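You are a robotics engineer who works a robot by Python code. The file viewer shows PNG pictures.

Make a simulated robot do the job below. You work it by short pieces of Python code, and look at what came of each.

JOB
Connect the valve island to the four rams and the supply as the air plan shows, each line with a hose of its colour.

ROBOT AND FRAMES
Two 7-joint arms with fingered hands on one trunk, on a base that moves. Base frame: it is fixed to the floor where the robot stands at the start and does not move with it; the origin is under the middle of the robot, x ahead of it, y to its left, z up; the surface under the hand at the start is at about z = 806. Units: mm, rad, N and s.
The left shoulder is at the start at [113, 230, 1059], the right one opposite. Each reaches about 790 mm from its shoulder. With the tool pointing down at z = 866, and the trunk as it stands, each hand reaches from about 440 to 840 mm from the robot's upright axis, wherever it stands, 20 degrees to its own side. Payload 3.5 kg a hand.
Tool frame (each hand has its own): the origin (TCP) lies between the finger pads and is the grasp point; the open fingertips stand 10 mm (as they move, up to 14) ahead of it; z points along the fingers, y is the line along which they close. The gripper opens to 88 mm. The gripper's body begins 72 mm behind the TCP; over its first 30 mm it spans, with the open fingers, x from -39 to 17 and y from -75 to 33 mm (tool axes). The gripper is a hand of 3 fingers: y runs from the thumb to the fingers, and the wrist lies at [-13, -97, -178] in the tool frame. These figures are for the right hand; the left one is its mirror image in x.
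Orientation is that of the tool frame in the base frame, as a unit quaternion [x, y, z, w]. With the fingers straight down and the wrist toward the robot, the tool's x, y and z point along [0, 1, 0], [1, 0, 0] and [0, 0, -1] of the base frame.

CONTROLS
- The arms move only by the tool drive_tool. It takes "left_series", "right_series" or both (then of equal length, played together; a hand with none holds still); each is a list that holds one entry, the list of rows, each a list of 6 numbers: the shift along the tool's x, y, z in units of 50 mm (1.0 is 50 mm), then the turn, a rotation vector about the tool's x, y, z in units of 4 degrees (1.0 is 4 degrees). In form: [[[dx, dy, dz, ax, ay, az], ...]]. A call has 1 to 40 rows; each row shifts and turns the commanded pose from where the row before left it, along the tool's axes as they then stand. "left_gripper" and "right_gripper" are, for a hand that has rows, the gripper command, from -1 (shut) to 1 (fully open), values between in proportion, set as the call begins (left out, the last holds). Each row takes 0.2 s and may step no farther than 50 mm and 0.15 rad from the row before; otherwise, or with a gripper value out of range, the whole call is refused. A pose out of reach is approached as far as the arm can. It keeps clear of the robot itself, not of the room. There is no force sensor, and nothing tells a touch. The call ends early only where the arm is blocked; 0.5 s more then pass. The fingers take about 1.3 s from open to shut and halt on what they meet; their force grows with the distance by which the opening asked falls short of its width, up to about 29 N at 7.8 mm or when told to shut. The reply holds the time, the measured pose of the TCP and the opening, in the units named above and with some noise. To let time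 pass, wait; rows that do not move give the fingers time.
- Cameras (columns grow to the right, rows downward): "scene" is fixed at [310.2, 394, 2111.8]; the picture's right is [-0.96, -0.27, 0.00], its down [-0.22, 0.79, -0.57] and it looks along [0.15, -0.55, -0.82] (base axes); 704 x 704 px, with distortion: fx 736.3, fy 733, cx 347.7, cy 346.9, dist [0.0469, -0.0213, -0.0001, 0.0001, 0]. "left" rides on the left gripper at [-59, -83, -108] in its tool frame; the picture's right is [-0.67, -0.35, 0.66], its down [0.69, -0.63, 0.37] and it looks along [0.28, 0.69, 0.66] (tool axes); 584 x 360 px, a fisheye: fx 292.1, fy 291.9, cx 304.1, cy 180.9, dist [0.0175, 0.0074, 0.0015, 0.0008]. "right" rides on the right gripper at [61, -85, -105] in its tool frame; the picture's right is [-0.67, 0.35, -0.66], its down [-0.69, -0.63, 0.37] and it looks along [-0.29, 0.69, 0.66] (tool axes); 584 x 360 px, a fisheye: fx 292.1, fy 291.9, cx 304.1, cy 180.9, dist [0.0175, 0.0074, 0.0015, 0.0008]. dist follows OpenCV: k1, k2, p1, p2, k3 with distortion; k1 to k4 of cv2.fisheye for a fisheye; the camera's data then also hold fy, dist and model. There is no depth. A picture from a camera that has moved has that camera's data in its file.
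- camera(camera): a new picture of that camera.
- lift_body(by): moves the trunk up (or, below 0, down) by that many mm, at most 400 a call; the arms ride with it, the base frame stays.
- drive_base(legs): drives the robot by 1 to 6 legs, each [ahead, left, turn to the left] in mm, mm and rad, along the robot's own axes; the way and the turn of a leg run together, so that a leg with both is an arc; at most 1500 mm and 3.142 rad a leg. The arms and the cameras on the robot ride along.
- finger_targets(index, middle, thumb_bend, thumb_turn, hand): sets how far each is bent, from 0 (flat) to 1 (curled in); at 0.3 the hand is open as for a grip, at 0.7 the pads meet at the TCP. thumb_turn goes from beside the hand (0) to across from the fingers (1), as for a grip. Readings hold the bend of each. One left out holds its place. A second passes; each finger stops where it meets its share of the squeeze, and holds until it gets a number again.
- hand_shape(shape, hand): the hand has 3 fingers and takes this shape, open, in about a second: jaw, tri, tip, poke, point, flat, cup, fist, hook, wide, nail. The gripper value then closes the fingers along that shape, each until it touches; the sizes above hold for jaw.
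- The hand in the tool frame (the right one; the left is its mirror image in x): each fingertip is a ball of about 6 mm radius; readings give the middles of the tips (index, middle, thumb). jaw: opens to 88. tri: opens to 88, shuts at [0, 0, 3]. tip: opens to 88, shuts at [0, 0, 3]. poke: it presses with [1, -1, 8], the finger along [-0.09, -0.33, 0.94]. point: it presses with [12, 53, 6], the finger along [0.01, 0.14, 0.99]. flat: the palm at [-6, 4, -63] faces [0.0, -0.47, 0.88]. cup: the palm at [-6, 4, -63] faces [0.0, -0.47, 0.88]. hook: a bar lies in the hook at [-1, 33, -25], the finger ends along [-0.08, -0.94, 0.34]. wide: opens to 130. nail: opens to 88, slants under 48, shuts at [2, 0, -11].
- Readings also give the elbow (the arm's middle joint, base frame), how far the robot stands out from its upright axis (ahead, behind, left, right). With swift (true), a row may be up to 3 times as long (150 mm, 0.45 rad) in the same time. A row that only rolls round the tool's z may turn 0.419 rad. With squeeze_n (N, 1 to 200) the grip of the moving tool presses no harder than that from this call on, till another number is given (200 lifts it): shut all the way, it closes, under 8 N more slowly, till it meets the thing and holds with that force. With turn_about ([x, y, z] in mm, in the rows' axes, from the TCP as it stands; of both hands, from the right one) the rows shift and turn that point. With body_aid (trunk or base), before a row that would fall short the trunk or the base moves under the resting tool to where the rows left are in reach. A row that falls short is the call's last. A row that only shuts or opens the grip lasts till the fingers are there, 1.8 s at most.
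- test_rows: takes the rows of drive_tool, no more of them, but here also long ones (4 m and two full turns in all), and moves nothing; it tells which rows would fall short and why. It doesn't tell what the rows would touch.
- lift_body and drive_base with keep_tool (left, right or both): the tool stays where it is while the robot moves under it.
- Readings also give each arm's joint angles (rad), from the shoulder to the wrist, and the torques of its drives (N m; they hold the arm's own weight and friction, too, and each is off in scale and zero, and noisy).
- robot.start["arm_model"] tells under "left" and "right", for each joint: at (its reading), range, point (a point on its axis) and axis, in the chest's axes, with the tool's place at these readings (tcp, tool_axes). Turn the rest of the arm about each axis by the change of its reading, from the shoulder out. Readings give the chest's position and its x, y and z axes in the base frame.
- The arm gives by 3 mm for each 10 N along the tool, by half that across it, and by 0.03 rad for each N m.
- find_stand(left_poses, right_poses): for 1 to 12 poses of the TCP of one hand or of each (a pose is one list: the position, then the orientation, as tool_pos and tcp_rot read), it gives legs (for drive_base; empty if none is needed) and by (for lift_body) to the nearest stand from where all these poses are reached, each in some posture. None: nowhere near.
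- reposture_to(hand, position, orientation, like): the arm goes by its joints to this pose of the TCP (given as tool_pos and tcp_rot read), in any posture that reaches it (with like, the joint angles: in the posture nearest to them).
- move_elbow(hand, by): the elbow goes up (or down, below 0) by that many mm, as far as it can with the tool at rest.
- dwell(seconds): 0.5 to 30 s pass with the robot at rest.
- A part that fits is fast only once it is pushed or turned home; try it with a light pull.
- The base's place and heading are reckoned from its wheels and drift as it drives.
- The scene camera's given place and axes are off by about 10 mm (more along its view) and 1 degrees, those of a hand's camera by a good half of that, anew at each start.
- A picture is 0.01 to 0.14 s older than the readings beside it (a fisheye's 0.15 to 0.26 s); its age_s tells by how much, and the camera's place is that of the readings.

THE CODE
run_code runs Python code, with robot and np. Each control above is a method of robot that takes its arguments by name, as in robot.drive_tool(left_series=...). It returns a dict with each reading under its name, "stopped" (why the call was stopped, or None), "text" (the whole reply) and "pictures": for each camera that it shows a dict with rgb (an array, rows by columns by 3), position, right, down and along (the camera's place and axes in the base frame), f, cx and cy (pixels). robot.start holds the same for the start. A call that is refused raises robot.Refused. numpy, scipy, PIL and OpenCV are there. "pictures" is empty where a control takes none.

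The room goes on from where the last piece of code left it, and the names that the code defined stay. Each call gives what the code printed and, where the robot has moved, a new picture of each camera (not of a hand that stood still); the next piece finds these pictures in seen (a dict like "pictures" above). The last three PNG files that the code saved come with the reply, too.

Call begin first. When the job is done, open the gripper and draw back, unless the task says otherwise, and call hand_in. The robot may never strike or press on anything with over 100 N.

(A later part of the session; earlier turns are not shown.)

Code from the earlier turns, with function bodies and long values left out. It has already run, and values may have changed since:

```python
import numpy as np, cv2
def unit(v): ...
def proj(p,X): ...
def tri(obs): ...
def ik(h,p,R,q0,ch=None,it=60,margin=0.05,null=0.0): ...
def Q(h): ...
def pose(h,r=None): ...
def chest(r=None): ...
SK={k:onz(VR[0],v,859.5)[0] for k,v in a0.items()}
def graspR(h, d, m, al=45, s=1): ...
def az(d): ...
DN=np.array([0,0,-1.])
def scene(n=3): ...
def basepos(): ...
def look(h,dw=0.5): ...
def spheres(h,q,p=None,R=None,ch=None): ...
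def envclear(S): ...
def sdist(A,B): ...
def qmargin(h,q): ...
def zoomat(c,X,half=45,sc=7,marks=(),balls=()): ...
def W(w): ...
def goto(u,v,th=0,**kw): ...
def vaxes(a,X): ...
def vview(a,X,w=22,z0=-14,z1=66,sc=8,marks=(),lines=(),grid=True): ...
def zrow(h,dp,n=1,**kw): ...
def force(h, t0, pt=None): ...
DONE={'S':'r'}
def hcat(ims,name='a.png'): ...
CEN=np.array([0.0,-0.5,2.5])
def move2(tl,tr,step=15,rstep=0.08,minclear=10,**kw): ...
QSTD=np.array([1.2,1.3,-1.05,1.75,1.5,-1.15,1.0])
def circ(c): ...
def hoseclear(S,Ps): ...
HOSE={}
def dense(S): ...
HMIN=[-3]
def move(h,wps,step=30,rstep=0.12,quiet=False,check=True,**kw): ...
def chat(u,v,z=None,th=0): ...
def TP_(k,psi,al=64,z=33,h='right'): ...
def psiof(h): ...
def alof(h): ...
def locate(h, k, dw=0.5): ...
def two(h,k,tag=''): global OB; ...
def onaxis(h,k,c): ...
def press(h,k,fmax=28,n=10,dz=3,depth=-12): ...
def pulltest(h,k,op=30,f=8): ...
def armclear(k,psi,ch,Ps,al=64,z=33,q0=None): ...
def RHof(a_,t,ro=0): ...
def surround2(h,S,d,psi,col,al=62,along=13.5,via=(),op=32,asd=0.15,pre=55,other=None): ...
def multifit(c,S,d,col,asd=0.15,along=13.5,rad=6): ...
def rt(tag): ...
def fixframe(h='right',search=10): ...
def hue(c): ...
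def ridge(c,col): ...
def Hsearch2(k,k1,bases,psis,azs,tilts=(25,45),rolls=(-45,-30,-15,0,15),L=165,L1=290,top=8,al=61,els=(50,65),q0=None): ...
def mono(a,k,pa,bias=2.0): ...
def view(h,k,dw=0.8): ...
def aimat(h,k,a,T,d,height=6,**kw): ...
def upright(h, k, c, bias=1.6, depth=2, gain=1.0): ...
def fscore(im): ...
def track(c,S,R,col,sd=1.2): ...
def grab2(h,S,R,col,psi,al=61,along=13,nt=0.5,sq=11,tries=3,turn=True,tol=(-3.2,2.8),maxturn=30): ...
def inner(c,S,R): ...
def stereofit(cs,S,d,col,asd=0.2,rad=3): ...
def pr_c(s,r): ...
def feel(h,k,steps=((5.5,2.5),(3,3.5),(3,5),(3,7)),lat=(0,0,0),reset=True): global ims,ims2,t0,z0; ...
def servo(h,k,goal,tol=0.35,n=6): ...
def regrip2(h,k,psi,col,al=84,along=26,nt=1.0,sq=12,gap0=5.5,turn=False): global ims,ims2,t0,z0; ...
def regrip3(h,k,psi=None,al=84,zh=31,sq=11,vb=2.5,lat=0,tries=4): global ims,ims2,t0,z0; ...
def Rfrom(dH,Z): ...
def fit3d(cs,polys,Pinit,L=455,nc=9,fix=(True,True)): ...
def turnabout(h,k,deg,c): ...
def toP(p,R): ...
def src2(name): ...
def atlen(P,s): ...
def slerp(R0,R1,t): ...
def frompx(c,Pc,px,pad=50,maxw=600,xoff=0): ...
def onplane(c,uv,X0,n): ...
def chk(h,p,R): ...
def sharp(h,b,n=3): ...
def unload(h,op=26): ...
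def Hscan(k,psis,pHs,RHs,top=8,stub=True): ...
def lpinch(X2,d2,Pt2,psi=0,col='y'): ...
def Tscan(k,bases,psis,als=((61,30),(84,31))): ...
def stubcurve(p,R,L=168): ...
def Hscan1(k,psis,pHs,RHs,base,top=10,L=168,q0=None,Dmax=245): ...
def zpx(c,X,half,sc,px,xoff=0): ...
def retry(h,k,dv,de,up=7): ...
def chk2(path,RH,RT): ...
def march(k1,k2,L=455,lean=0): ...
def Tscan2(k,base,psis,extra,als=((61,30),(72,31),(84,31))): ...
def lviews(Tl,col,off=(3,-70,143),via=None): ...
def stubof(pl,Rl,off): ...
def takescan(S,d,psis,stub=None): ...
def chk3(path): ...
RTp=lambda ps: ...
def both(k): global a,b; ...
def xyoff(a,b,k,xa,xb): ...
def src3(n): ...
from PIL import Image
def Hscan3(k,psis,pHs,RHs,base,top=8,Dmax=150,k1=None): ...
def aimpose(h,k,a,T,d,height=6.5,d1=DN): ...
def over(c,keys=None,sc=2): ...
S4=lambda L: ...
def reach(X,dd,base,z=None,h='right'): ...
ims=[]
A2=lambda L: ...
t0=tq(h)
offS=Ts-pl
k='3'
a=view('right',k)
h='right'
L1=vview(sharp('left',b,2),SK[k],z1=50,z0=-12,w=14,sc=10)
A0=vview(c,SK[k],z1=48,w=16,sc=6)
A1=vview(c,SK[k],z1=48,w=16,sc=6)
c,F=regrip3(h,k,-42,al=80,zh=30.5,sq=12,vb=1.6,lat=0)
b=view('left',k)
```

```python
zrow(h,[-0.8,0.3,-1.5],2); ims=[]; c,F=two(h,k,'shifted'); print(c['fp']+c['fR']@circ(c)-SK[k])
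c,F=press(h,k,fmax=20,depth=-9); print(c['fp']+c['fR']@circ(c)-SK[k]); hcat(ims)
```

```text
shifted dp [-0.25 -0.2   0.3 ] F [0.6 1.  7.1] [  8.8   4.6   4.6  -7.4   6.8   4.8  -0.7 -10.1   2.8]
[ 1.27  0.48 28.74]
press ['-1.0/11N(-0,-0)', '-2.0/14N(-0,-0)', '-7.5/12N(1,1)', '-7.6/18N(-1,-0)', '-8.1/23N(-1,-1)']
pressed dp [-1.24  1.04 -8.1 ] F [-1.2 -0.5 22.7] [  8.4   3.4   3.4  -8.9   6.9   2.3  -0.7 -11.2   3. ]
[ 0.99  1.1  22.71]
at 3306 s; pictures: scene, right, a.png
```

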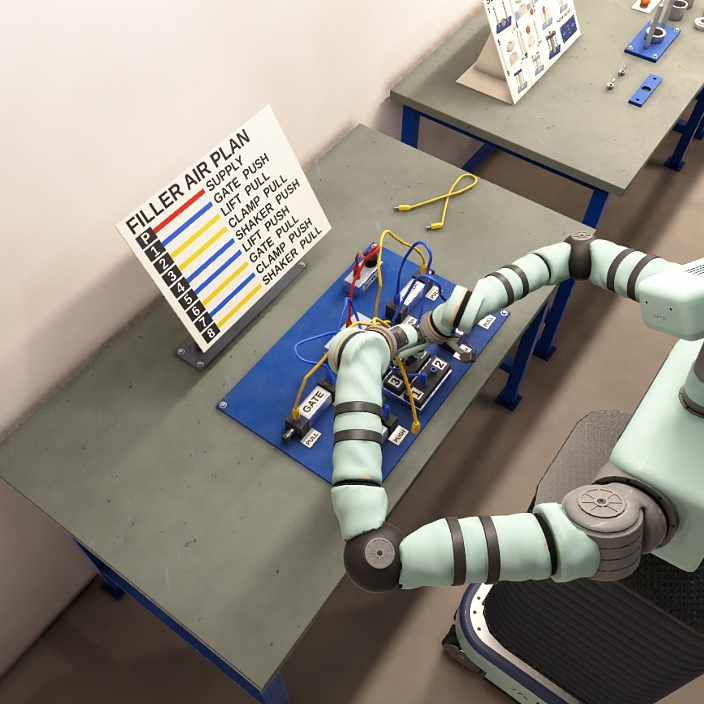

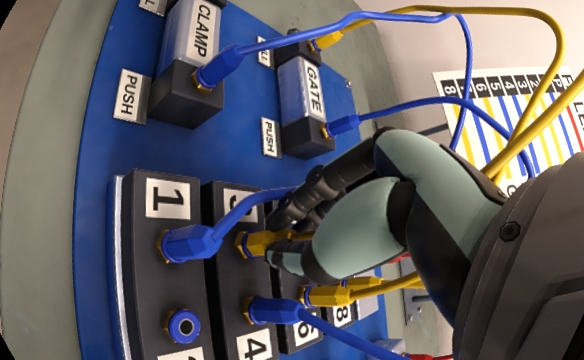

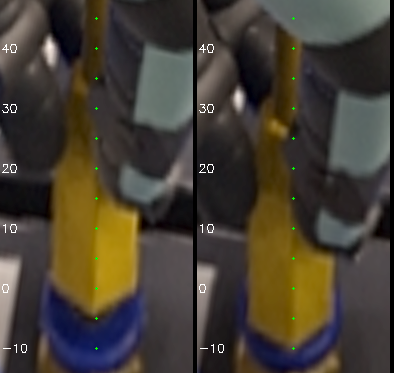

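```python
ims=[]; c,F=pulltest(h,k,op=24,f=6); A0=ims[0]; A1=vview(c,SK[k],z1=48,w=16,sc=6)
pl,Rl=pose('left')
P_=[(SK[k]+[-10,4,48],graspR(h,DN,az(-38),74,1)),(SK[k]+[-30,0,66],graspR(h,DN,az(-28),62,1)),(SK[k]+[-62,-22,72],graspR(h,DN,az(-22),52,1))]
for w in P_: chk(h,*w)
chk3([(pl,Rl,*w) for w in P_])
move(h,P_,step=6,rstep=0.05); c=locate(h,k,0.6); print(c.get('used'))
hcat([cv2.resize(A0,(320,617)),cv2.resize(A1,(320,617))]+[vview(c,SK[kk],z1=40,z0=-16,w=13,sc=11) for kk in ['3','5','1']])
```

```text
pull ['-3.1N', '1.0/-4.0N', '3.2/-3.2N', '4.5/-3.6N']
pull dp [-0.12 -0.26 -0.6 ] F [-2.4  0.1 -3.2] [ 6.6  3.5  3.1 -8.   6.3  4.2  0.6 -8.9  2.2]
open dp [-0.6  -0.11 -0.8 ] F [ 0.2 -0.1  1.3] [  7.6  17.9   3.3  -6.9  17.4   3.1  -0.6 -18.3   2.1]
[546.03  15.19 909.6 ] e 0.0 m 0.70 env 37 {'8': 104, 'P': 134, '1': -6, '7': 68, '6': 40, '4': 26, '5': 28}
[526.03  11.19 927.6 ] e 0.0 m 0.53 env 55 {'8': 125, 'P': 162, '1': 11, '7': 73, '6': 68, '4': 42, '5': 54}
[494.03 -10.81 933.6 ] e 0.0 m 0.32 env 61 {'8': 149, 'P': 192, '1': 28, '7': 99, '6': 95, '4': 64, '5': 84}
[ 530.92  110.05 1082.4 ] [546.  15. 910.] e 0 0 m 0.58 0.70 other 64 (61, '6') (-6, '1') D 185 stub 90
[ 530.92  110.05 1082.4 ] [526.  11. 928.] e 0 0 m 0.62 0.53 other 70 (61, '6') (11, '1') D 171 stub 85
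[ 530.92  110.05 1082.4 ] [494. -11. 934.] e 0 0 m 0.63 0.32 other 101 (61, '6') (28, '1') D 184 stub 96
right at [493.5  -10.97 932.1 ] err [-0.52 -0.16 -1.5 ] rot 0.5 w 25.5 margin 0.31
['2']
at 3320 s; pictures: scene, right, a.png
```

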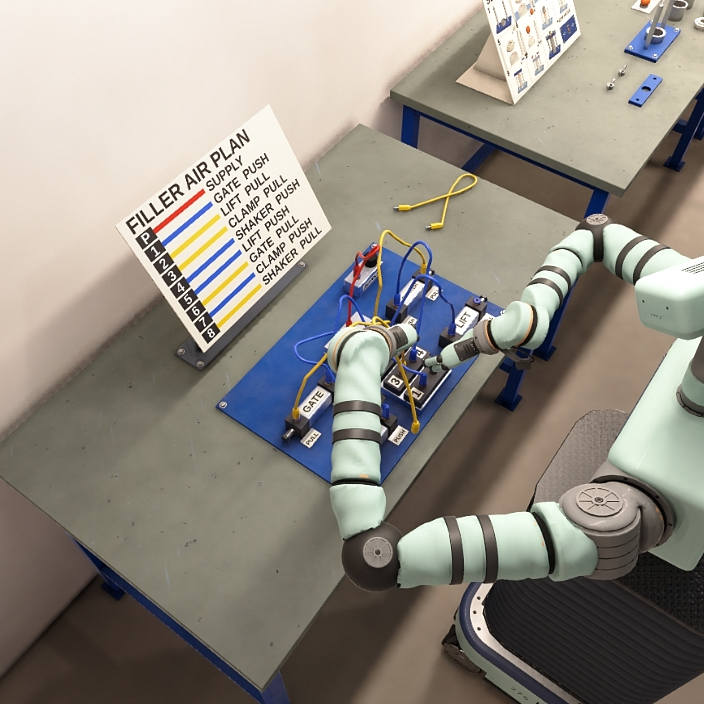

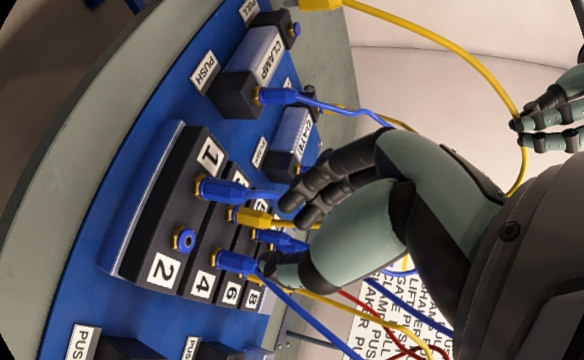

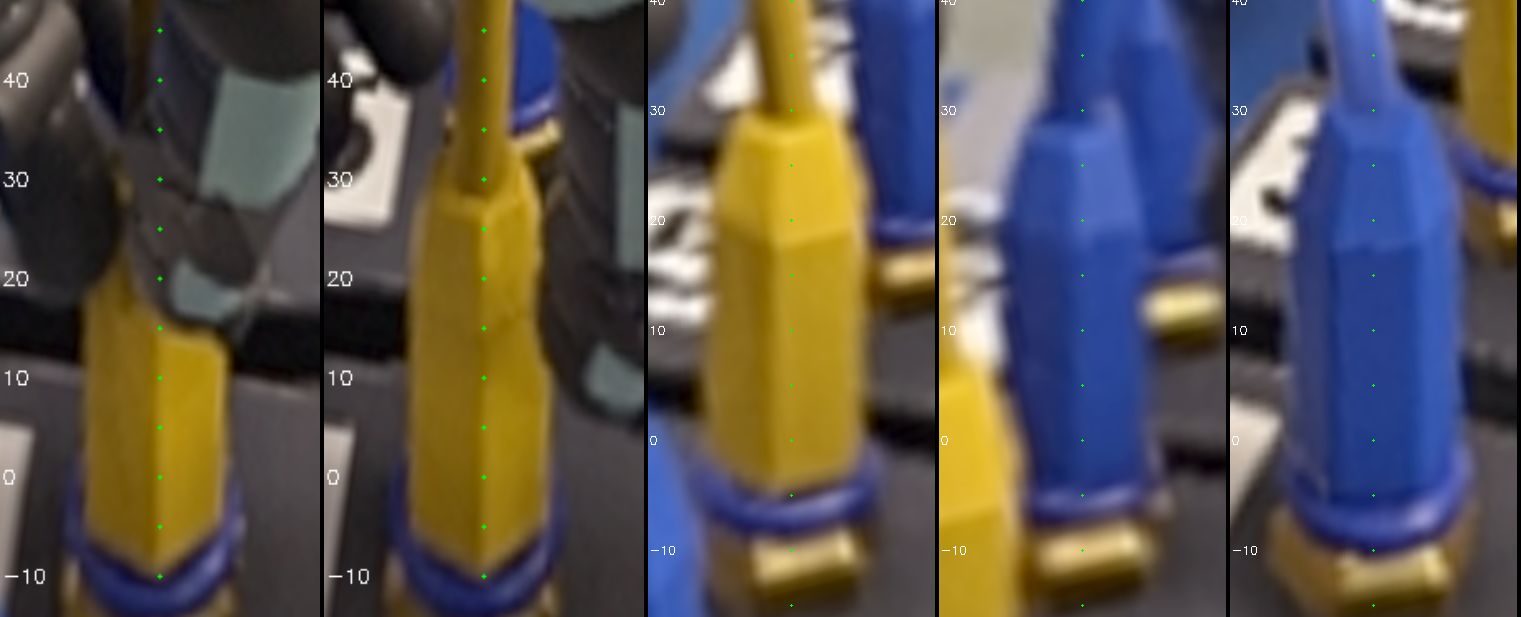

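```python
DONE['3']='y'; HMIN[0]=-3
print(DONE)
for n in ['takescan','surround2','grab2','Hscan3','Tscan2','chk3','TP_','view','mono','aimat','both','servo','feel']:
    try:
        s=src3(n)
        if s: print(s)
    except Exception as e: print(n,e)
```

```text
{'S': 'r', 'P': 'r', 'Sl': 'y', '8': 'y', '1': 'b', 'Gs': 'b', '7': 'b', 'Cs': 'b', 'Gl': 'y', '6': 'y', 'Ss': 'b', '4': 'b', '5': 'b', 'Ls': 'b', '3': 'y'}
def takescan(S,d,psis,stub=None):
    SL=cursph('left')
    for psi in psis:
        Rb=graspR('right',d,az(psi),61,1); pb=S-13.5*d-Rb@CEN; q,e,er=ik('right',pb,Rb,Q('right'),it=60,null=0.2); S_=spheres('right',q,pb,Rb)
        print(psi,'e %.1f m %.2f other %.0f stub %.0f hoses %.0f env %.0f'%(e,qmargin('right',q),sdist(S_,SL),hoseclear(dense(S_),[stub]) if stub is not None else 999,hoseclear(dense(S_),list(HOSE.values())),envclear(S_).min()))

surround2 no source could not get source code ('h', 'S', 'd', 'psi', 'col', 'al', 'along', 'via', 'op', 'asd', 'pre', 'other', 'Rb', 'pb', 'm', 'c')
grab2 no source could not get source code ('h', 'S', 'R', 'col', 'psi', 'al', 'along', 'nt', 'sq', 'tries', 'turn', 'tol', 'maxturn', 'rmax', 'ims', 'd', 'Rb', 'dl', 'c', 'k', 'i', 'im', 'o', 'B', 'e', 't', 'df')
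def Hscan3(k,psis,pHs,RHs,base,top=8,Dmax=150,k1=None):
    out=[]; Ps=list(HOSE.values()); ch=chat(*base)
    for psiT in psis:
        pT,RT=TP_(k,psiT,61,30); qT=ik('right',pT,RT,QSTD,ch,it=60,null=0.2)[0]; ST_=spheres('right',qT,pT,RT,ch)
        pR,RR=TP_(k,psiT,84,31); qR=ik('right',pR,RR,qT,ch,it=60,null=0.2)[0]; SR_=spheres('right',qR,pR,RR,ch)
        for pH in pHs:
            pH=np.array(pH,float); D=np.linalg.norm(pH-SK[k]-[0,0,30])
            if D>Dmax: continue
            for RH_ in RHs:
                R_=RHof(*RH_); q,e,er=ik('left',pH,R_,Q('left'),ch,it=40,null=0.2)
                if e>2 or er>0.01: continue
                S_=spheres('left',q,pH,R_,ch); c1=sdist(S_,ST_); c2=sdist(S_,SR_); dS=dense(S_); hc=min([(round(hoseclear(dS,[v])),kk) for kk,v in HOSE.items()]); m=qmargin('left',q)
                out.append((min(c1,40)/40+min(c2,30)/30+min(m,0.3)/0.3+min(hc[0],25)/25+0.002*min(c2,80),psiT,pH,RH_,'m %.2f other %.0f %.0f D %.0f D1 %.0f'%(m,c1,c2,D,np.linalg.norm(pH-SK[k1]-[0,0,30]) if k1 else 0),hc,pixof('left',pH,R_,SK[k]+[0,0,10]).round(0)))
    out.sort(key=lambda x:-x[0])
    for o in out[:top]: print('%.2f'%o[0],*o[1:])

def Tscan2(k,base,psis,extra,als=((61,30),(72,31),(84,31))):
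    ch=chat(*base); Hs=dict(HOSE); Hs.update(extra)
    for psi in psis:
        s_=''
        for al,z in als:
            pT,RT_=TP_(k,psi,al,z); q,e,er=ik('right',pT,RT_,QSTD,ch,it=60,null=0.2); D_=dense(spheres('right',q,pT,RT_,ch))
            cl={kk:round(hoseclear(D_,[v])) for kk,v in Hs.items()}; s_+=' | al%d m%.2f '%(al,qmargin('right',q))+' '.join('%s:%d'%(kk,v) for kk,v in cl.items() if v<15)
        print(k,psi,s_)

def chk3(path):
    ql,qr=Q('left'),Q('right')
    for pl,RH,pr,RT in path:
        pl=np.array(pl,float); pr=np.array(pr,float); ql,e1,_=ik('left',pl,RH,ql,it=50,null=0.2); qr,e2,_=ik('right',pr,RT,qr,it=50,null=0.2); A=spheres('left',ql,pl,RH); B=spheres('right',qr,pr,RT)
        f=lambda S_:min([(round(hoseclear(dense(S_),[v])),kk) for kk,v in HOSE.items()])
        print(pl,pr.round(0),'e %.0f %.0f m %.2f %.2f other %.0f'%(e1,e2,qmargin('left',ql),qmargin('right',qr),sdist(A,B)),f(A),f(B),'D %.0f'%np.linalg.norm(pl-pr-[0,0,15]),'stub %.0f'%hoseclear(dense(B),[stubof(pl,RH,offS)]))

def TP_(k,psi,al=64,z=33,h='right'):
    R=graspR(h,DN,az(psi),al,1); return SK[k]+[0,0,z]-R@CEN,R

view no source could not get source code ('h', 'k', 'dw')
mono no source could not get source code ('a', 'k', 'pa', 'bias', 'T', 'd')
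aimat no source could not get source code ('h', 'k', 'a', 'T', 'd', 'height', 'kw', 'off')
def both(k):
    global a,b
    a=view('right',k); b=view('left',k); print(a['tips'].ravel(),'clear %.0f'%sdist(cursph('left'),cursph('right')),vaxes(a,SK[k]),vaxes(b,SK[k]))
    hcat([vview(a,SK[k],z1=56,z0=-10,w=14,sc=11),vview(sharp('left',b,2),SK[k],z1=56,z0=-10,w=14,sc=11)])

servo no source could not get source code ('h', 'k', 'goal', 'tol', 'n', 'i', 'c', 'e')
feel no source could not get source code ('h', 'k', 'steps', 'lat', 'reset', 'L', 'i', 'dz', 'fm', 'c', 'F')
at 3320 s; pictures: none, as the robot has not moved
```

```python
import inspect
print(pose('left'),pose('right'))
cL=look('left'); cR=look('right'); sc_=scene()
```

```text
(array([ 530.86,  109.92, 1082.5 ]), array([[ 0.81, -0.4 ,  0.42],
       [-0.3 , -0.91, -0.3 ],
       [ 0.5 ,  0.12, -0.86]])) (array([493.56, -10.84, 932.2 ]), array([[-0.73,  0.37,  0.57],
       [ 0.3 ,  0.93, -0.23],
       [-0.61,  0.  , -0.79]]))
at 3321 s; pictures: scene
```

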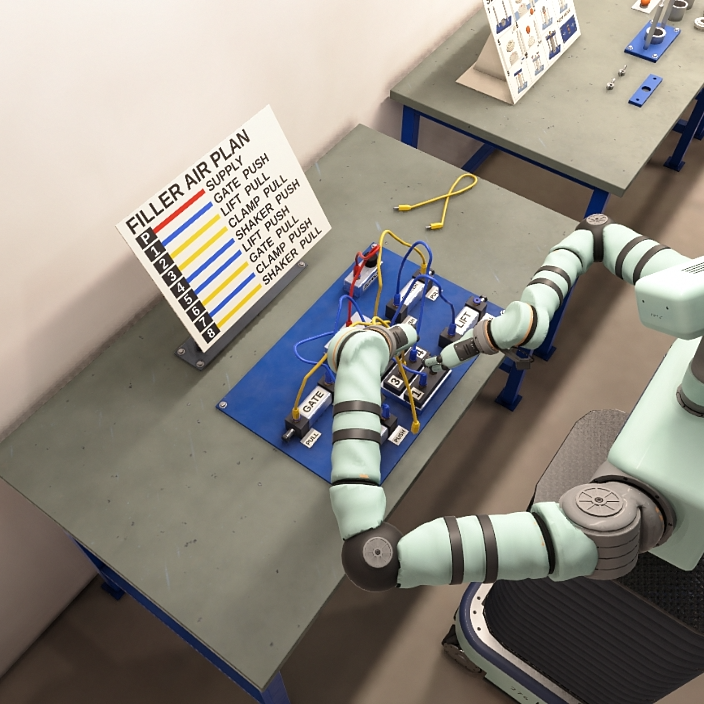

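```python
print(list(cL.keys()))
hcat([cL['rgb'],cR['rgb']])
print(offS, BASE if 'BASE' in globals() else None)
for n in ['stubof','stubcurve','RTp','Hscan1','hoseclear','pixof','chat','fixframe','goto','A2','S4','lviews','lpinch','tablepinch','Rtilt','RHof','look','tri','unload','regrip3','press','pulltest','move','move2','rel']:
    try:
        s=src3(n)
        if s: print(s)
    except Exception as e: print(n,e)
```

```text
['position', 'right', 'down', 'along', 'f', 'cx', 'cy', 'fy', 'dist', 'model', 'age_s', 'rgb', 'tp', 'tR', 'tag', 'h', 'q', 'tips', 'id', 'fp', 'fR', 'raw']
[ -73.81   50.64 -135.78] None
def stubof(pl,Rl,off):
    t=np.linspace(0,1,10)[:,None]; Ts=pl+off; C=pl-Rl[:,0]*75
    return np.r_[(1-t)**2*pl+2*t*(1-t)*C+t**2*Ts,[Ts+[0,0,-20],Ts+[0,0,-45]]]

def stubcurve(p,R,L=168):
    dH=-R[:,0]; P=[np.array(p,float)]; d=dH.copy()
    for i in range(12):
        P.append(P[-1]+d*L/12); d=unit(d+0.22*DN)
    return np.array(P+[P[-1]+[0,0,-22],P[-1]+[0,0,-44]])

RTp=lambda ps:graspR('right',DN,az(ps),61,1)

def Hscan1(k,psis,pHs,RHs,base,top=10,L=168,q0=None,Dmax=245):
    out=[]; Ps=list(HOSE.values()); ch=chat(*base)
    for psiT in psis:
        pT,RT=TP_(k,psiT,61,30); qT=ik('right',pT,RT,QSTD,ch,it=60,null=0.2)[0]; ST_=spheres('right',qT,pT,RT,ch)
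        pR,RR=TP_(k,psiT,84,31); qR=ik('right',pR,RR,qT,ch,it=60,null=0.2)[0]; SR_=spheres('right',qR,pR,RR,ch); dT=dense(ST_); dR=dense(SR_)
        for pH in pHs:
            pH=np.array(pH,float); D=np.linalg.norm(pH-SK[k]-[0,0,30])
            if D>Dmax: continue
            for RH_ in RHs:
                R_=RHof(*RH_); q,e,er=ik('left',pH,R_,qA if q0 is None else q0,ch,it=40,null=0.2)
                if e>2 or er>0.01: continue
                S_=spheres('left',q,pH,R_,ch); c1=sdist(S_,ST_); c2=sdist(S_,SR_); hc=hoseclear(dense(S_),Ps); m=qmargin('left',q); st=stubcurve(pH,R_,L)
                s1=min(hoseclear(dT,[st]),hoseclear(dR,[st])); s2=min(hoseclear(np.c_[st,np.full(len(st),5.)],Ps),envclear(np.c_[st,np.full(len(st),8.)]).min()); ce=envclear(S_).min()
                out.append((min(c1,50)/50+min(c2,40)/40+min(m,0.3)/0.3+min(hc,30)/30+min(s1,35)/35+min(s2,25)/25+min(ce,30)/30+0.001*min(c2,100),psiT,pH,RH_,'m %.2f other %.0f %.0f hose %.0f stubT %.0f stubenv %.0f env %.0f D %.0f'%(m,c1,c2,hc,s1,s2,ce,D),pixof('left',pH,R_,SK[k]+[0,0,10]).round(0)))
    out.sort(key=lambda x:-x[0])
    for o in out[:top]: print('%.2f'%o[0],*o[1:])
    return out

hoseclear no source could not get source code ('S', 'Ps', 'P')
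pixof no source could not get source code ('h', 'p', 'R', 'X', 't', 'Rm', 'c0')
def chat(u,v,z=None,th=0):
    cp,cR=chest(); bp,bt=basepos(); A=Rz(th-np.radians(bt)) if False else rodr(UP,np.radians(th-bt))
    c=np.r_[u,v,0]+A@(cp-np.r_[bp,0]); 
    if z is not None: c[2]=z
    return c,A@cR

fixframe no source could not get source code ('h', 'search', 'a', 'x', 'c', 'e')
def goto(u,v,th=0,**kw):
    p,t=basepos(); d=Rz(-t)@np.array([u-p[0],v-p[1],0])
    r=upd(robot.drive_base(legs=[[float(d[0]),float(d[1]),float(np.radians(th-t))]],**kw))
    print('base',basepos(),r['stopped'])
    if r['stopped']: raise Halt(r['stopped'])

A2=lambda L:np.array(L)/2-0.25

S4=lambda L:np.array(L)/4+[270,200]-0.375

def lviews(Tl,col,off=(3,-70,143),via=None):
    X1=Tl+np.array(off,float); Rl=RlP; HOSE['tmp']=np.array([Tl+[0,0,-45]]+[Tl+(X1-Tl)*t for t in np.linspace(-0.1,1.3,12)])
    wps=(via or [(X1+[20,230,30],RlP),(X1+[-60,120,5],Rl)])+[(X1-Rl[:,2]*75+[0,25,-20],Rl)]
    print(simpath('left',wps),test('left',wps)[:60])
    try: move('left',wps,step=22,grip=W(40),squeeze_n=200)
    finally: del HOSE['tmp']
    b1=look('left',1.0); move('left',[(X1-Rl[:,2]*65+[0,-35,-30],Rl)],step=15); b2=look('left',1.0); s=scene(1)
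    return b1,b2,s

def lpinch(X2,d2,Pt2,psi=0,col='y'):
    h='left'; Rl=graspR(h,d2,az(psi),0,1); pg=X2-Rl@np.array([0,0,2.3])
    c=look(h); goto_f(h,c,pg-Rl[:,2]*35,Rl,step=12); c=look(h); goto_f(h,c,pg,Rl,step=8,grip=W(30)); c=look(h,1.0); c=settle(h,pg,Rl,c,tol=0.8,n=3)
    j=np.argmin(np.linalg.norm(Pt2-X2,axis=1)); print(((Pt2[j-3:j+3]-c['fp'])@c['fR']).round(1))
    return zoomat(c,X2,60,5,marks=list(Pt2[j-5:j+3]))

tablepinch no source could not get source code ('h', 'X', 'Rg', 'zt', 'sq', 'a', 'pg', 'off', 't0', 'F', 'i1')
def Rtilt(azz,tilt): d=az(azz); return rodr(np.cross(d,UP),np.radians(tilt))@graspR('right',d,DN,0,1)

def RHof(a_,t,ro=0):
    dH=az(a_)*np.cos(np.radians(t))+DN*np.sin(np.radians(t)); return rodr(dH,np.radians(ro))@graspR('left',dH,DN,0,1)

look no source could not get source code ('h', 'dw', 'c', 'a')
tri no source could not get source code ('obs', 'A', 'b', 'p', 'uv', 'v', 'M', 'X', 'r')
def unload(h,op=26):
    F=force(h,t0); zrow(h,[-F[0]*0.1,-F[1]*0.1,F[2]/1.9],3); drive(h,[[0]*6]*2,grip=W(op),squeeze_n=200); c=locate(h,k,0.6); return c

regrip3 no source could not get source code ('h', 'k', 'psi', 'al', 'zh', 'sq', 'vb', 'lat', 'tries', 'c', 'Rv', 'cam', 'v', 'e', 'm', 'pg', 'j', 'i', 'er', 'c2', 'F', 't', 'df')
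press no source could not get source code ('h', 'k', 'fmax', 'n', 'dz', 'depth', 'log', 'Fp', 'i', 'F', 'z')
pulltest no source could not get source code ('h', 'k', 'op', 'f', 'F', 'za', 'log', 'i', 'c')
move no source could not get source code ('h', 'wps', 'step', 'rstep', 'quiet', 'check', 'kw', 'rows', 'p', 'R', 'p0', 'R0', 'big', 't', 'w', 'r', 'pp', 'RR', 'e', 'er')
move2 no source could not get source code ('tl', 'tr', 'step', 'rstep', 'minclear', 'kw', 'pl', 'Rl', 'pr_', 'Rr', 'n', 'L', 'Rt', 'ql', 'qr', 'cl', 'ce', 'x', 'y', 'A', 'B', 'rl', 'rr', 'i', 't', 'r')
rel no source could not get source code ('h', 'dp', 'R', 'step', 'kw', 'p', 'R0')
at 3321 s; pictures: a.png
```

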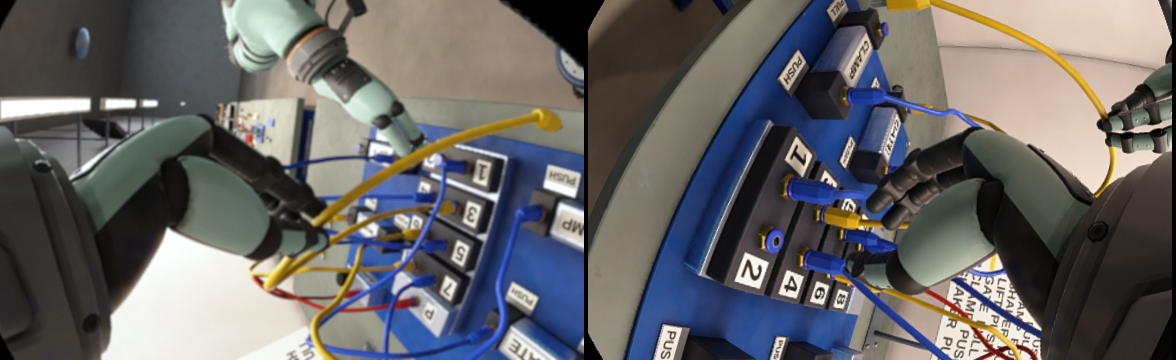

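```python
print(basepos(), chest()[0])
pl,Rl=pose('left')
def takescan2(pH,RH,base,psis,off=None):
    ch=chat(*base); ql,e,_=ik('left',np.array(pH,float),RH,Q('left'),ch,it=60,null=0.2); SL=spheres('left',ql,np.array(pH,float),RH,ch)
    a_=np.degrees(np.arctan2(-RH[1,0],-RH[0,0])); off=az(a_)*88+[0,0,-136]; Tl=np.array(pH)+off; d=unit(DN+0.15*az(a_)); S=Tl+30*d
    print('H',pH,'e %.1f m %.2f hose %.0f'%(e,qmargin('left',ql),hoseclear(dense(SL),list(HOSE.values()))),'tail',Tl.round(0),'D3 %.0f'%np.linalg.norm(pH-SK['3']-[0,0,30]))
    for psi in psis:
        Rb=graspR('right',d,az(psi),61,1); pb=S-13.5*d-Rb@CEN; q,e,er=ik('right',pb,Rb,QSTD,ch,it=60,null=0.2); S_=spheres('right',q,pb,Rb,ch)
        pb2=pb-Rb[:,2]*50; q2,e2,er=ik('right',pb2,Rb,q,ch,it=60,null=0.2)
        print('  ',psi,'e %.1f %.1f m %.2f %.2f other %.0f hoses %.0f env %.0f'%(e,e2,qmargin('right',q),qmargin('right',q2),sdist(S_,SL),hoseclear(dense(S_),list(HOSE.values())),envclear(S_).min()))
for base in [(20,130),(-10,130),(20,200)]:
    print(base); takescan2(np.array([560,120,1080.]),RHof(150,30,0),base,[-20,-35,-50,-60])
```

```text
(array([28.45, 15.33]), np.float64(-0.42796004328525483)) [  42.02   18.43 1155.3 ]
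(20, 130)
H [ 560.  120. 1080.] e 0.0 m 0.71 hose 37 tail [484. 164. 944.] D3 218
   -20 e 0.0 0.0 m 0.51 0.44 other 56 hoses 59 env 62
   -35 e 0.0 0.0 m 0.53 0.49 other 66 hoses 64 env 60
   -50 e 0.0 0.0 m 0.60 0.59 other 72 hoses 66 env 58
   -60 e 0.0 0.0 m 0.67 0.68 other 67 hoses 62 env 58
(-10, 130)
H [ 560.  120. 1080.] e 0.0 m 0.72 hose 37 tail [484. 164. 944.] D3 218
   -20 e 0.0 0.0 m 0.62 0.55 other 56 hoses 59 env 62
   -35 e 0.0 0.0 m 0.64 0.59 other 66 hoses 64 env 60
   -50 e 0.0 0.0 m 0.70 0.69 other 74 hoses 66 env 58
   -60 e 0.0 0.0 m 0.77 0.78 other 71 hoses 62 env 58
(20, 200)
H [ 560.  120. 1080.] e 0.0 m 0.81 hose 37 tail [484. 164. 944.] D3 218
   -20 e 0.0 0.0 m 0.38 0.30 other 56 hoses 59 env 62
   -35 e 0.0 0.0 m 0.38 0.32 other 66 hoses 64 env 60
   -50 e 0.0 0.0 m 0.42 0.40 other 74 hoses 66 env 58
   -60 e 0.0 0.0 m 0.47 0.47 other 70 hoses 62 env 58
at 3321 s; pictures: none, as the robot has not moved
```

```python
h='right'
p,R=pose(h)
move(h,[(p-R[:,2]*55,R)],step=12)
print(pose(h)[0])
goto(10,130,keep_tool='both')
print(pose('left')[0],pose('right')[0],qmargin('left',Q('left')),qmargin('right',Q('right')))
```

```text
right at [461.91   1.22 976.3 ] err [-0.31 -0.39  0.65] rot 0.1 w 25.5 margin 0.19
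[461.91   1.22 976.3 ]
base (array([  7.86, 132.89]), np.float64(0.4314766494109808)) None
[ 532.57  107.89 1082.6 ] [462.25   0.28 976.  ] 0.6933400000000001 0.08427000000000007
at 3326 s; pictures: scene, right
```

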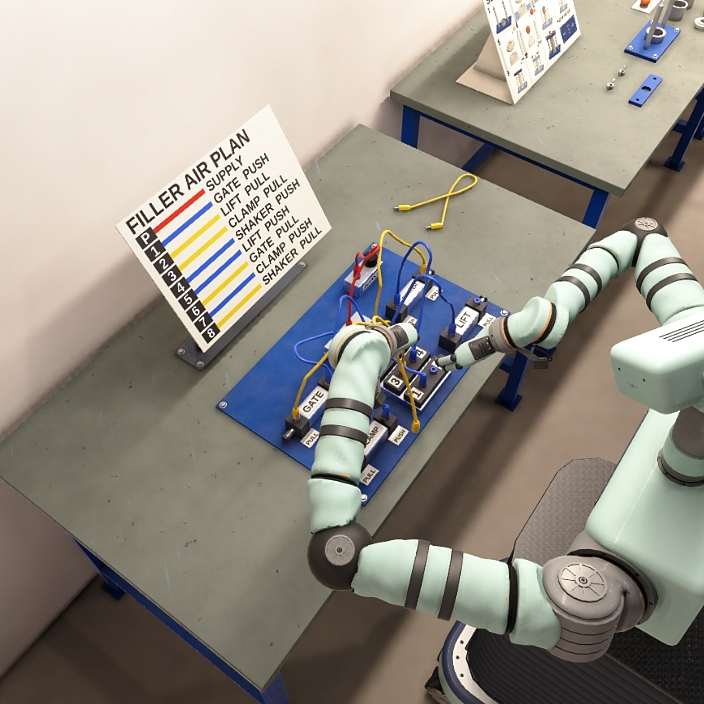

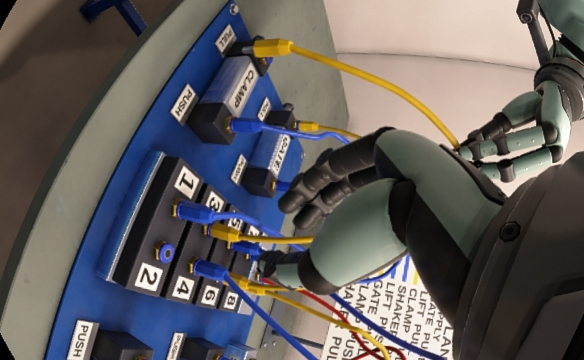

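```python
_=fixframe('right')
print(Q('right').round(2),np.round(QSTD,2))
print([np.round(j['range'],2) for j in robot.start['arm_model']['right']['joints']] if 'joints' in robot.start['arm_model']['right'] else robot.start['arm_model']['right'].keys())
RH=RHof(150,30,0); pH=np.array([560,120,1080.]); offS=az(150)*88+[0,0,-136]
print(pose('left'),pose('right'))
chk3([(pose('left')[0],pose('left')[1],pose('right')[0],pose('right')[1]),(pH,RH,[450,20,985],RTp(-35)),(pH,RH,[425,90,985],RTp(-45)),(pH,RH,[420,150,985],RTp(-50)),(pH,RH,[440,190,980],RTp(-50))])
```

```text
right refine [('2', 0.92)] [-0.16  0.09 -0.17] 0.0
frame moved by [-0.16  0.09  0.  ]
[ 1.1   1.18 -1.    2.43  1.02 -1.34  0.6 ] [ 1.2   1.3  -1.05  1.75  1.5  -1.15  1.  ]
dict_keys(['at', 'range', 'point', 'axis', 'slides', 'tcp', 'tool_axes'])
(array([ 532.57,  107.82, 1082.9 ]), array([[ 0.81, -0.4 ,  0.42],
       [-0.29, -0.91, -0.29],
       [ 0.5 ,  0.12, -0.86]])) (array([462.32,   0.03, 976.1 ]), array([[-0.73,  0.37,  0.57],
       [ 0.3 ,  0.93, -0.22],
       [-0.61,  0.01, -0.79]]))
[ 532.57  107.82 1082.9 ] [462.   0. 976.] e 0 0 m 0.78 0.10 other 83 (59, '6') (78, '1') D 158 stub 81
[ 560.  120. 1080.] [450.  20. 985.] e 0 0 m 0.73 0.12 other 83 (37, '6') (92, '1') D 169 stub 91
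[ 560.  120. 1080.] [425.  90. 985.] e 0 0 m 0.76 0.18 other 95 (37, '6') (116, '7') D 160 stub 50
[ 560.  120. 1080.] [420. 150. 985.] e 0 0 m 0.77 0.35 other 110 (37, '6') (126, '7') D 164 stub 42
[ 560.  120. 1080.] [440. 190. 980.] e 0 0 m 0.78 0.54 other 90 (37, '6') (130, '7') D 163 stub 42
at 3326 s; pictures: scene
```

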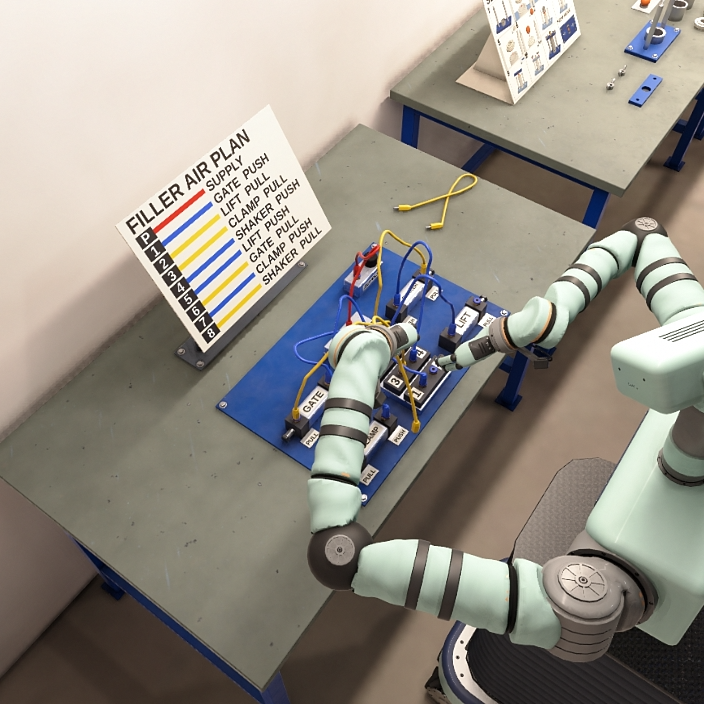

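```python
pr,Rr=pose('right')
move2((pH,RH),(np.array([462,25,985.]),slerp(Rr,RTp(-45),0.5)),step=12)
move('right',[(np.array([435,85,985.]),RTp(-45))],step=12,grip=W(32),squeeze_n=200)
a1=look('right',1.2)
move('right',[(np.array([425,140,980.]),RTp(-50))],step=12)
a2=look('right',1.2); b1=look('left',0.5)
Tl=pH+offS
hcat([zoomat(a1,Tl,60,4),zoomat(a2,Tl,60,4),zoomat(b1,Tl,60,4)])
print(Tl)
```

```text
move2 clear 76 122 [-0.82  0.34  0.  ] [ 0.94  1.6  -1.5 ]
right at [435.74  84.24 985.1 ] err [ 0.74 -0.76  0.1 ] rot 0.2 w 32.1 margin 0.19
right at [424.7  140.83 981.6 ] err [-0.3   0.83  1.6 ] rot 0.3 w 32.1 margin 0.33
[483.79 164.   944.  ]
at 3335 s; pictures: scene, right, left, a.png
```

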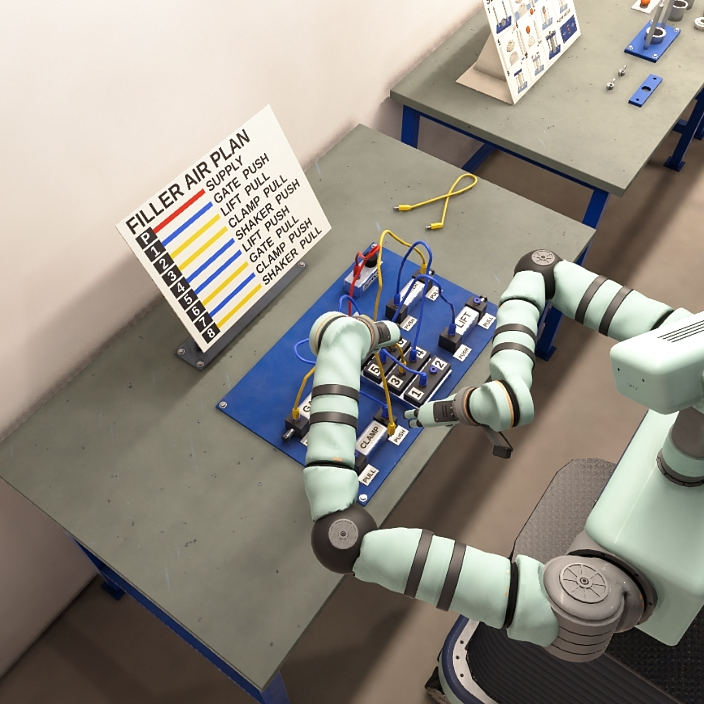

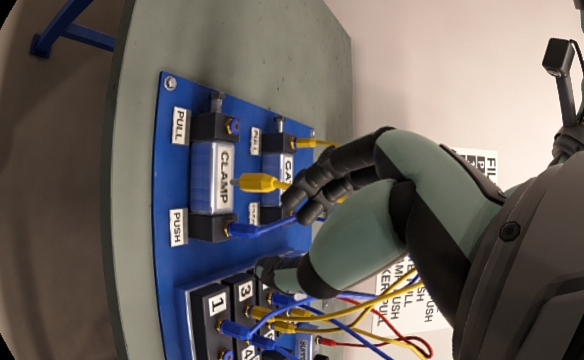

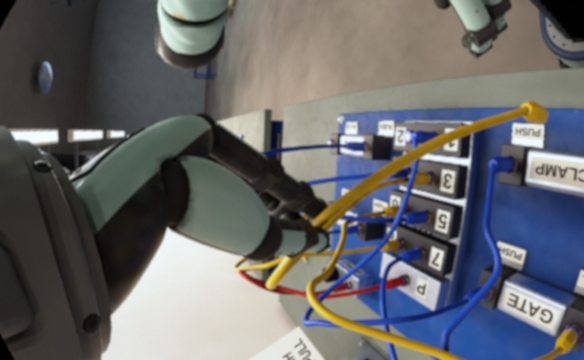

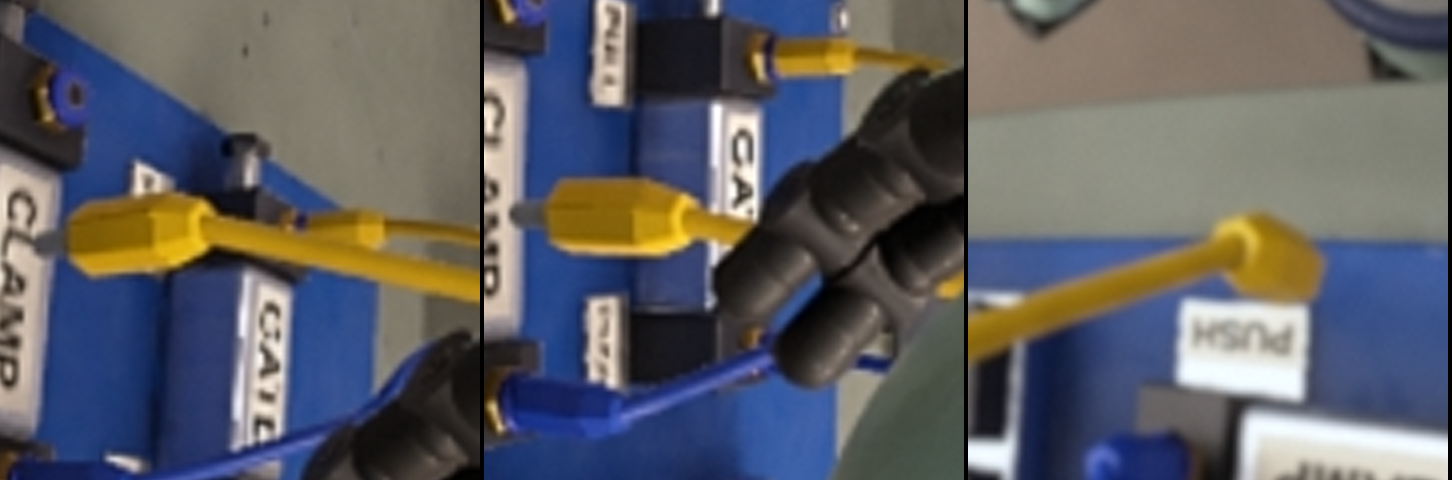

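```python
def zp(c,X,px,half=60,sc=4): return proj(c,X)[0]-half+np.array(px,float)/sc
o=tri([(a1,zp(a1,Tl,(203,230))),(a2,zp(a2,Tl,(204,220))),(b1,zp(b1,Tl,(269,243)))]); print(o)
o2=tri([(a1,zp(a1,Tl,(38,243))),(a2,zp(a2,Tl,(34,214)))]); print(o2)
```

```text
(array([483.  , 166.85, 936.08]), array([ 0.46, -0.33, -0.19,  1.04,  0.71, -0.04]))
(array([482.15, 167.95, 893.32]), array([ 0.27, -0.01, -0.27,  0.03]))
at 3335 s; pictures: none, as the robot has not moved
```

```python
Tl=o[0]; d=unit(o2[0]-o[0]); S=Tl+30*d; psi=-50; col='y'
offS=Tl-pose('left')[0]
takescan(S,d,[-40,-50,-58],stubof(*pose('left'),offS))
out=surround2('right',S,d,psi,col,pre=50,via=[(np.array([432,185,975.]),RTp(-50))])
S,R=out[:2]; print(S,R)
```

```text
-40 e 0.0 m 0.57 other 89 stub 10 hoses 62 env 52
-50 e 0.0 m 0.62 other 92 stub 10 hoses 64 env 51
-58 e 0.0 m 0.67 other 88 stub 10 hoses 61 env 51
plug [482.93 168.21 906.23] [ 0.01 -0.   -1.  ] n,y,along [-2.68  0.27 -0.29] d tool [0.43 0.   0.9 ] rms 0.18 [100] roll 4 [88, 41, 89, 88, 90]
[482.93 168.21 906.23] [[ 0.72  0.69  0.01]
 [ 0.69 -0.72 -0.  ]
 [ 0.01  0.01 -1.  ]]
at 3339 s; pictures: scene, right, a.png
```

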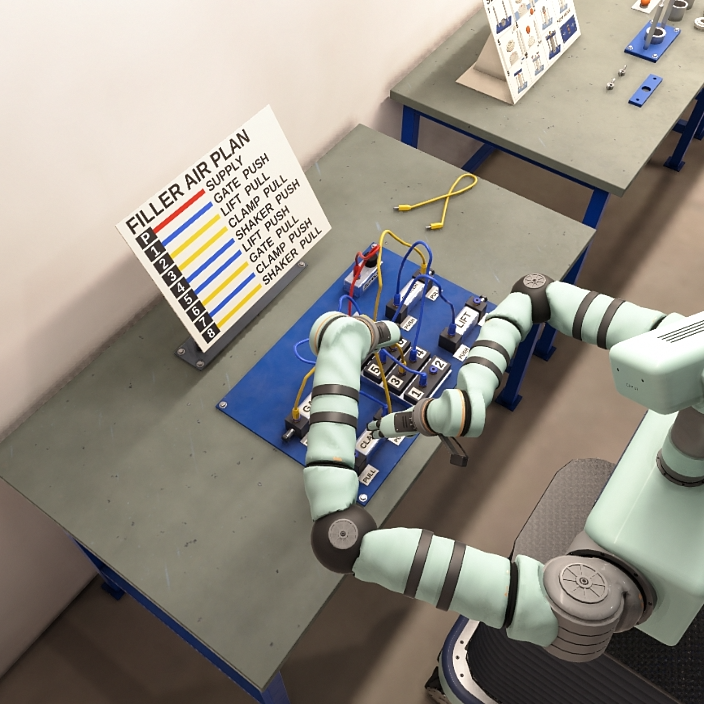

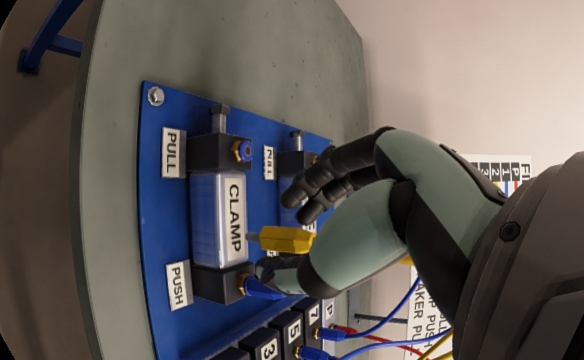

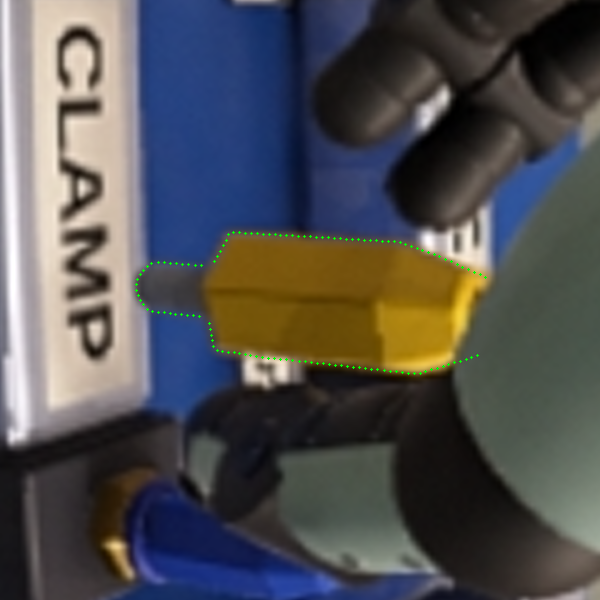

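```python
out=grab2('right',S,R,col,psi,nt=0.1,tol=(-1.8,2.6),rmax=0.4,maxturn=10)
print(pose('right'))
```

```text
turn 10
 n,y,along [ 1.12 -0.19 -0.53] rms 0.17 [130] d [ 0.5  -0.03  0.87] roll 16
 n,y,along [0.07 0.71 0.2 ] rms 0.17 [130] d [ 0.5  -0.03  0.86] roll 17
closed [  7.3   5.4   3.4  -8.    8.1   3.8  -0.1 -14.1   2.1] diff -2.7
fit [481.54 167.66 907.75] [ 0.02 -0.01 -1.  ] rms 0.19 [101] roll 43 [(113, 0.0, 43), (103, 0.2, 38)]
 n,y,along [ 1.3  -0.11 -0.61] rms 0.18 [129] d [ 0.48 -0.01  0.88] roll 43
 n,y,along [ 0.5  -0.34 -0.18] rms 0.18 [128] d [ 0.48 -0.01  0.88] roll 43
closed [  6.6  10.6   3.7  -6.7   8.5   2.5   1.6 -11.8   3.5] diff 2.1
firm [  6.4   9.7   2.8  -7.4   7.9   2.5   0.6 -10.9   2.1]
(array([482.25, 170.87, 922.7 ]), array([[-0.43,  0.87,  0.25],
       [ 0.76,  0.5 , -0.42],
       [-0.49,  0.01, -0.87]]))
at 3355 s; pictures: scene, right, a.png
```

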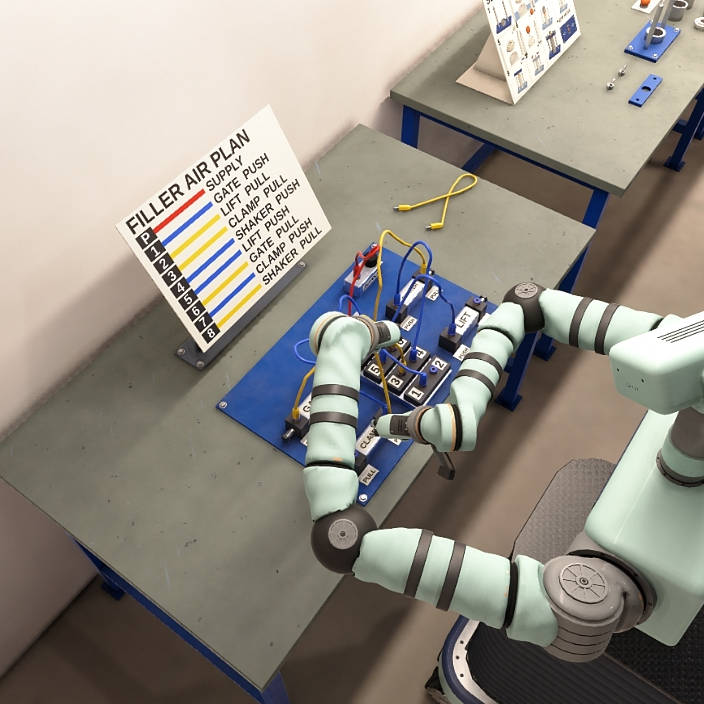

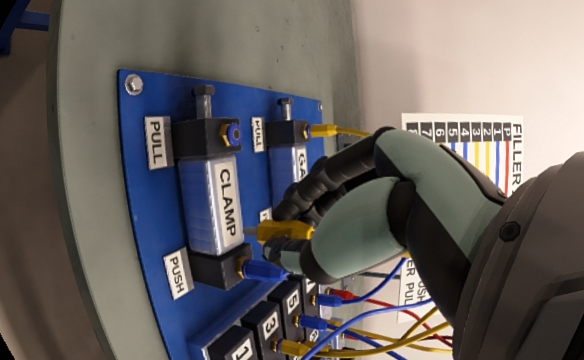

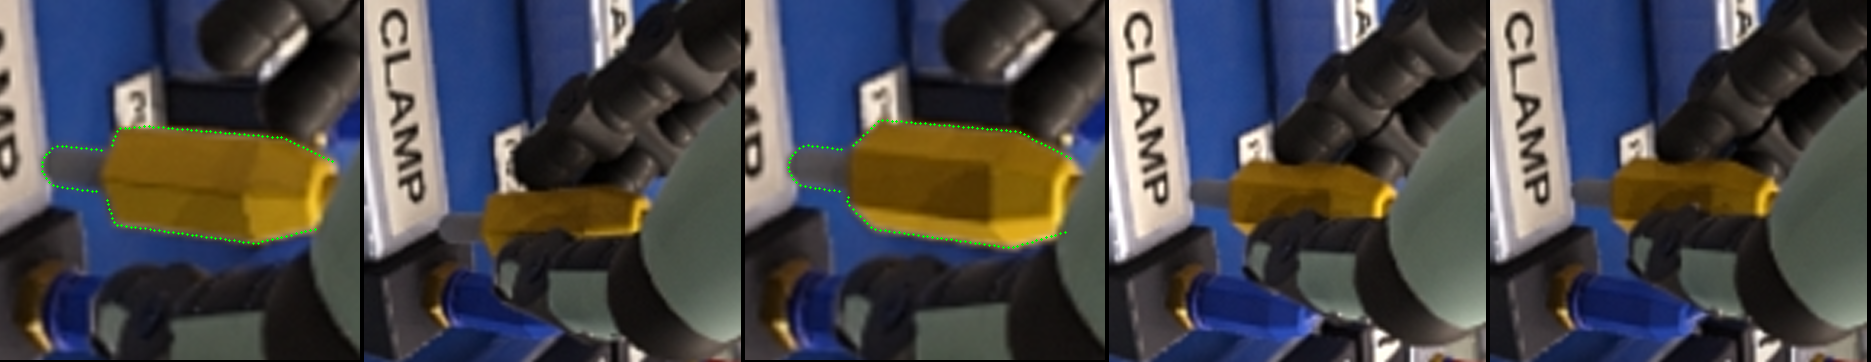

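```python
k='Cl'; psi=-58
Hscan3(k,[psi],[(u,v,z) for u in (565,580,595) for v in (145,160,175) for z in (1005,1015)],[(150,15,0),(150,25,0),(135,20,0),(135,20,15),(150,20,-15)],tuple(basepos()[0]),k1='3',Dmax=155)
pT,RT=TP_(k,psi,61,45); pl,Rl=pose('left'); pr,Rr=pose('right')
chk3([(pl,Rl,pr,Rr),([572,145,1060],RHof(150,24,0),[505,205,930],RT),([580,165,1020],RHof(150,18,0),pT,RT)])
```

```text
4.10 -58 [ 595.  175. 1015.] (150, 15, 0) m 0.54 other 68 48 D 151 D1 209 (27, '6') [512. 169.]
4.09 -58 [ 580.  145. 1005.] (150, 15, 0) m 0.59 other 52 47 D 150 D1 177 (29, '6') [542. 194.]
4.09 -58 [ 595.  175. 1005.] (150, 15, 0) m 0.56 other 65 44 D 143 D1 203 (27, '6') [509. 167.]
4.09 -58 [ 580.  160. 1015.] (150, 15, 0) m 0.55 other 65 43 D 151 D1 195 (32, '6') [526. 192.]
4.08 -58 [ 595.  175. 1015.] (150, 20, -15) m 0.74 other 63 42 D 151 D1 209 (30, '6') [494. 133.]
4.08 -58 [ 595.  175. 1015.] (150, 25, 0) m 0.64 other 73 39 D 151 D1 209 (27, '6') [526. 139.]
4.08 -58 [ 580.  160. 1005.] (150, 15, 0) m 0.57 other 62 39 D 143 D1 189 (33, '6') [523. 190.]
4.08 -58 [ 595.  175. 1005.] (150, 20, -15) m 0.75 other 58 38 D 143 D1 203 (29, '6') [491. 132.]
[ 559.25  122.17 1078.7 ] [482. 171. 923.] e 0 0 m 0.70 0.70 other 84 (37, '6') (63, '7') D 168 stub 9
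[ 572.  145. 1060.] [505. 205. 930.] e 0 0 m 0.66 0.71 other 75 (33, '6') (74, '7') D 146 stub 3
[ 580.  165. 1020.] [528. 227. 906.] e 0 0 m 0.65 0.61 other 52 (34, '6') (82, '7') D 127 stub -4
at 3355 s; pictures: none, as the robot has not moved
```

```python
move2((np.array([572,145,1066.]),RHof(150,24,0)),(np.array([505,205,926.]),RT),step=10)
move2((np.array([588,166,1038.]),RHof(150,18,0)),(pT,RT),step=10)
both(k)
```

```text
move2 clear 80 69 [ 0.11 -0.26  2.3 ] [-1.2  -1.31  0.1 ]
move2 clear 76 52 [ 0.93 -2.45 -1.4 ] [-1.28  0.83 -0.84]
[  6.4   9.7   2.8  -7.4   7.9   2.5   0.6 -10.9   2.1] clear 81 (array([-0.35, -0.94, -0.  ]), array([ 0.94, -0.35,  0.  ])) (array([-0.91,  0.43,  0.  ]), array([-0.43, -0.91,  0.  ]))
at 3361 s; pictures: scene, right, left, a.png
```

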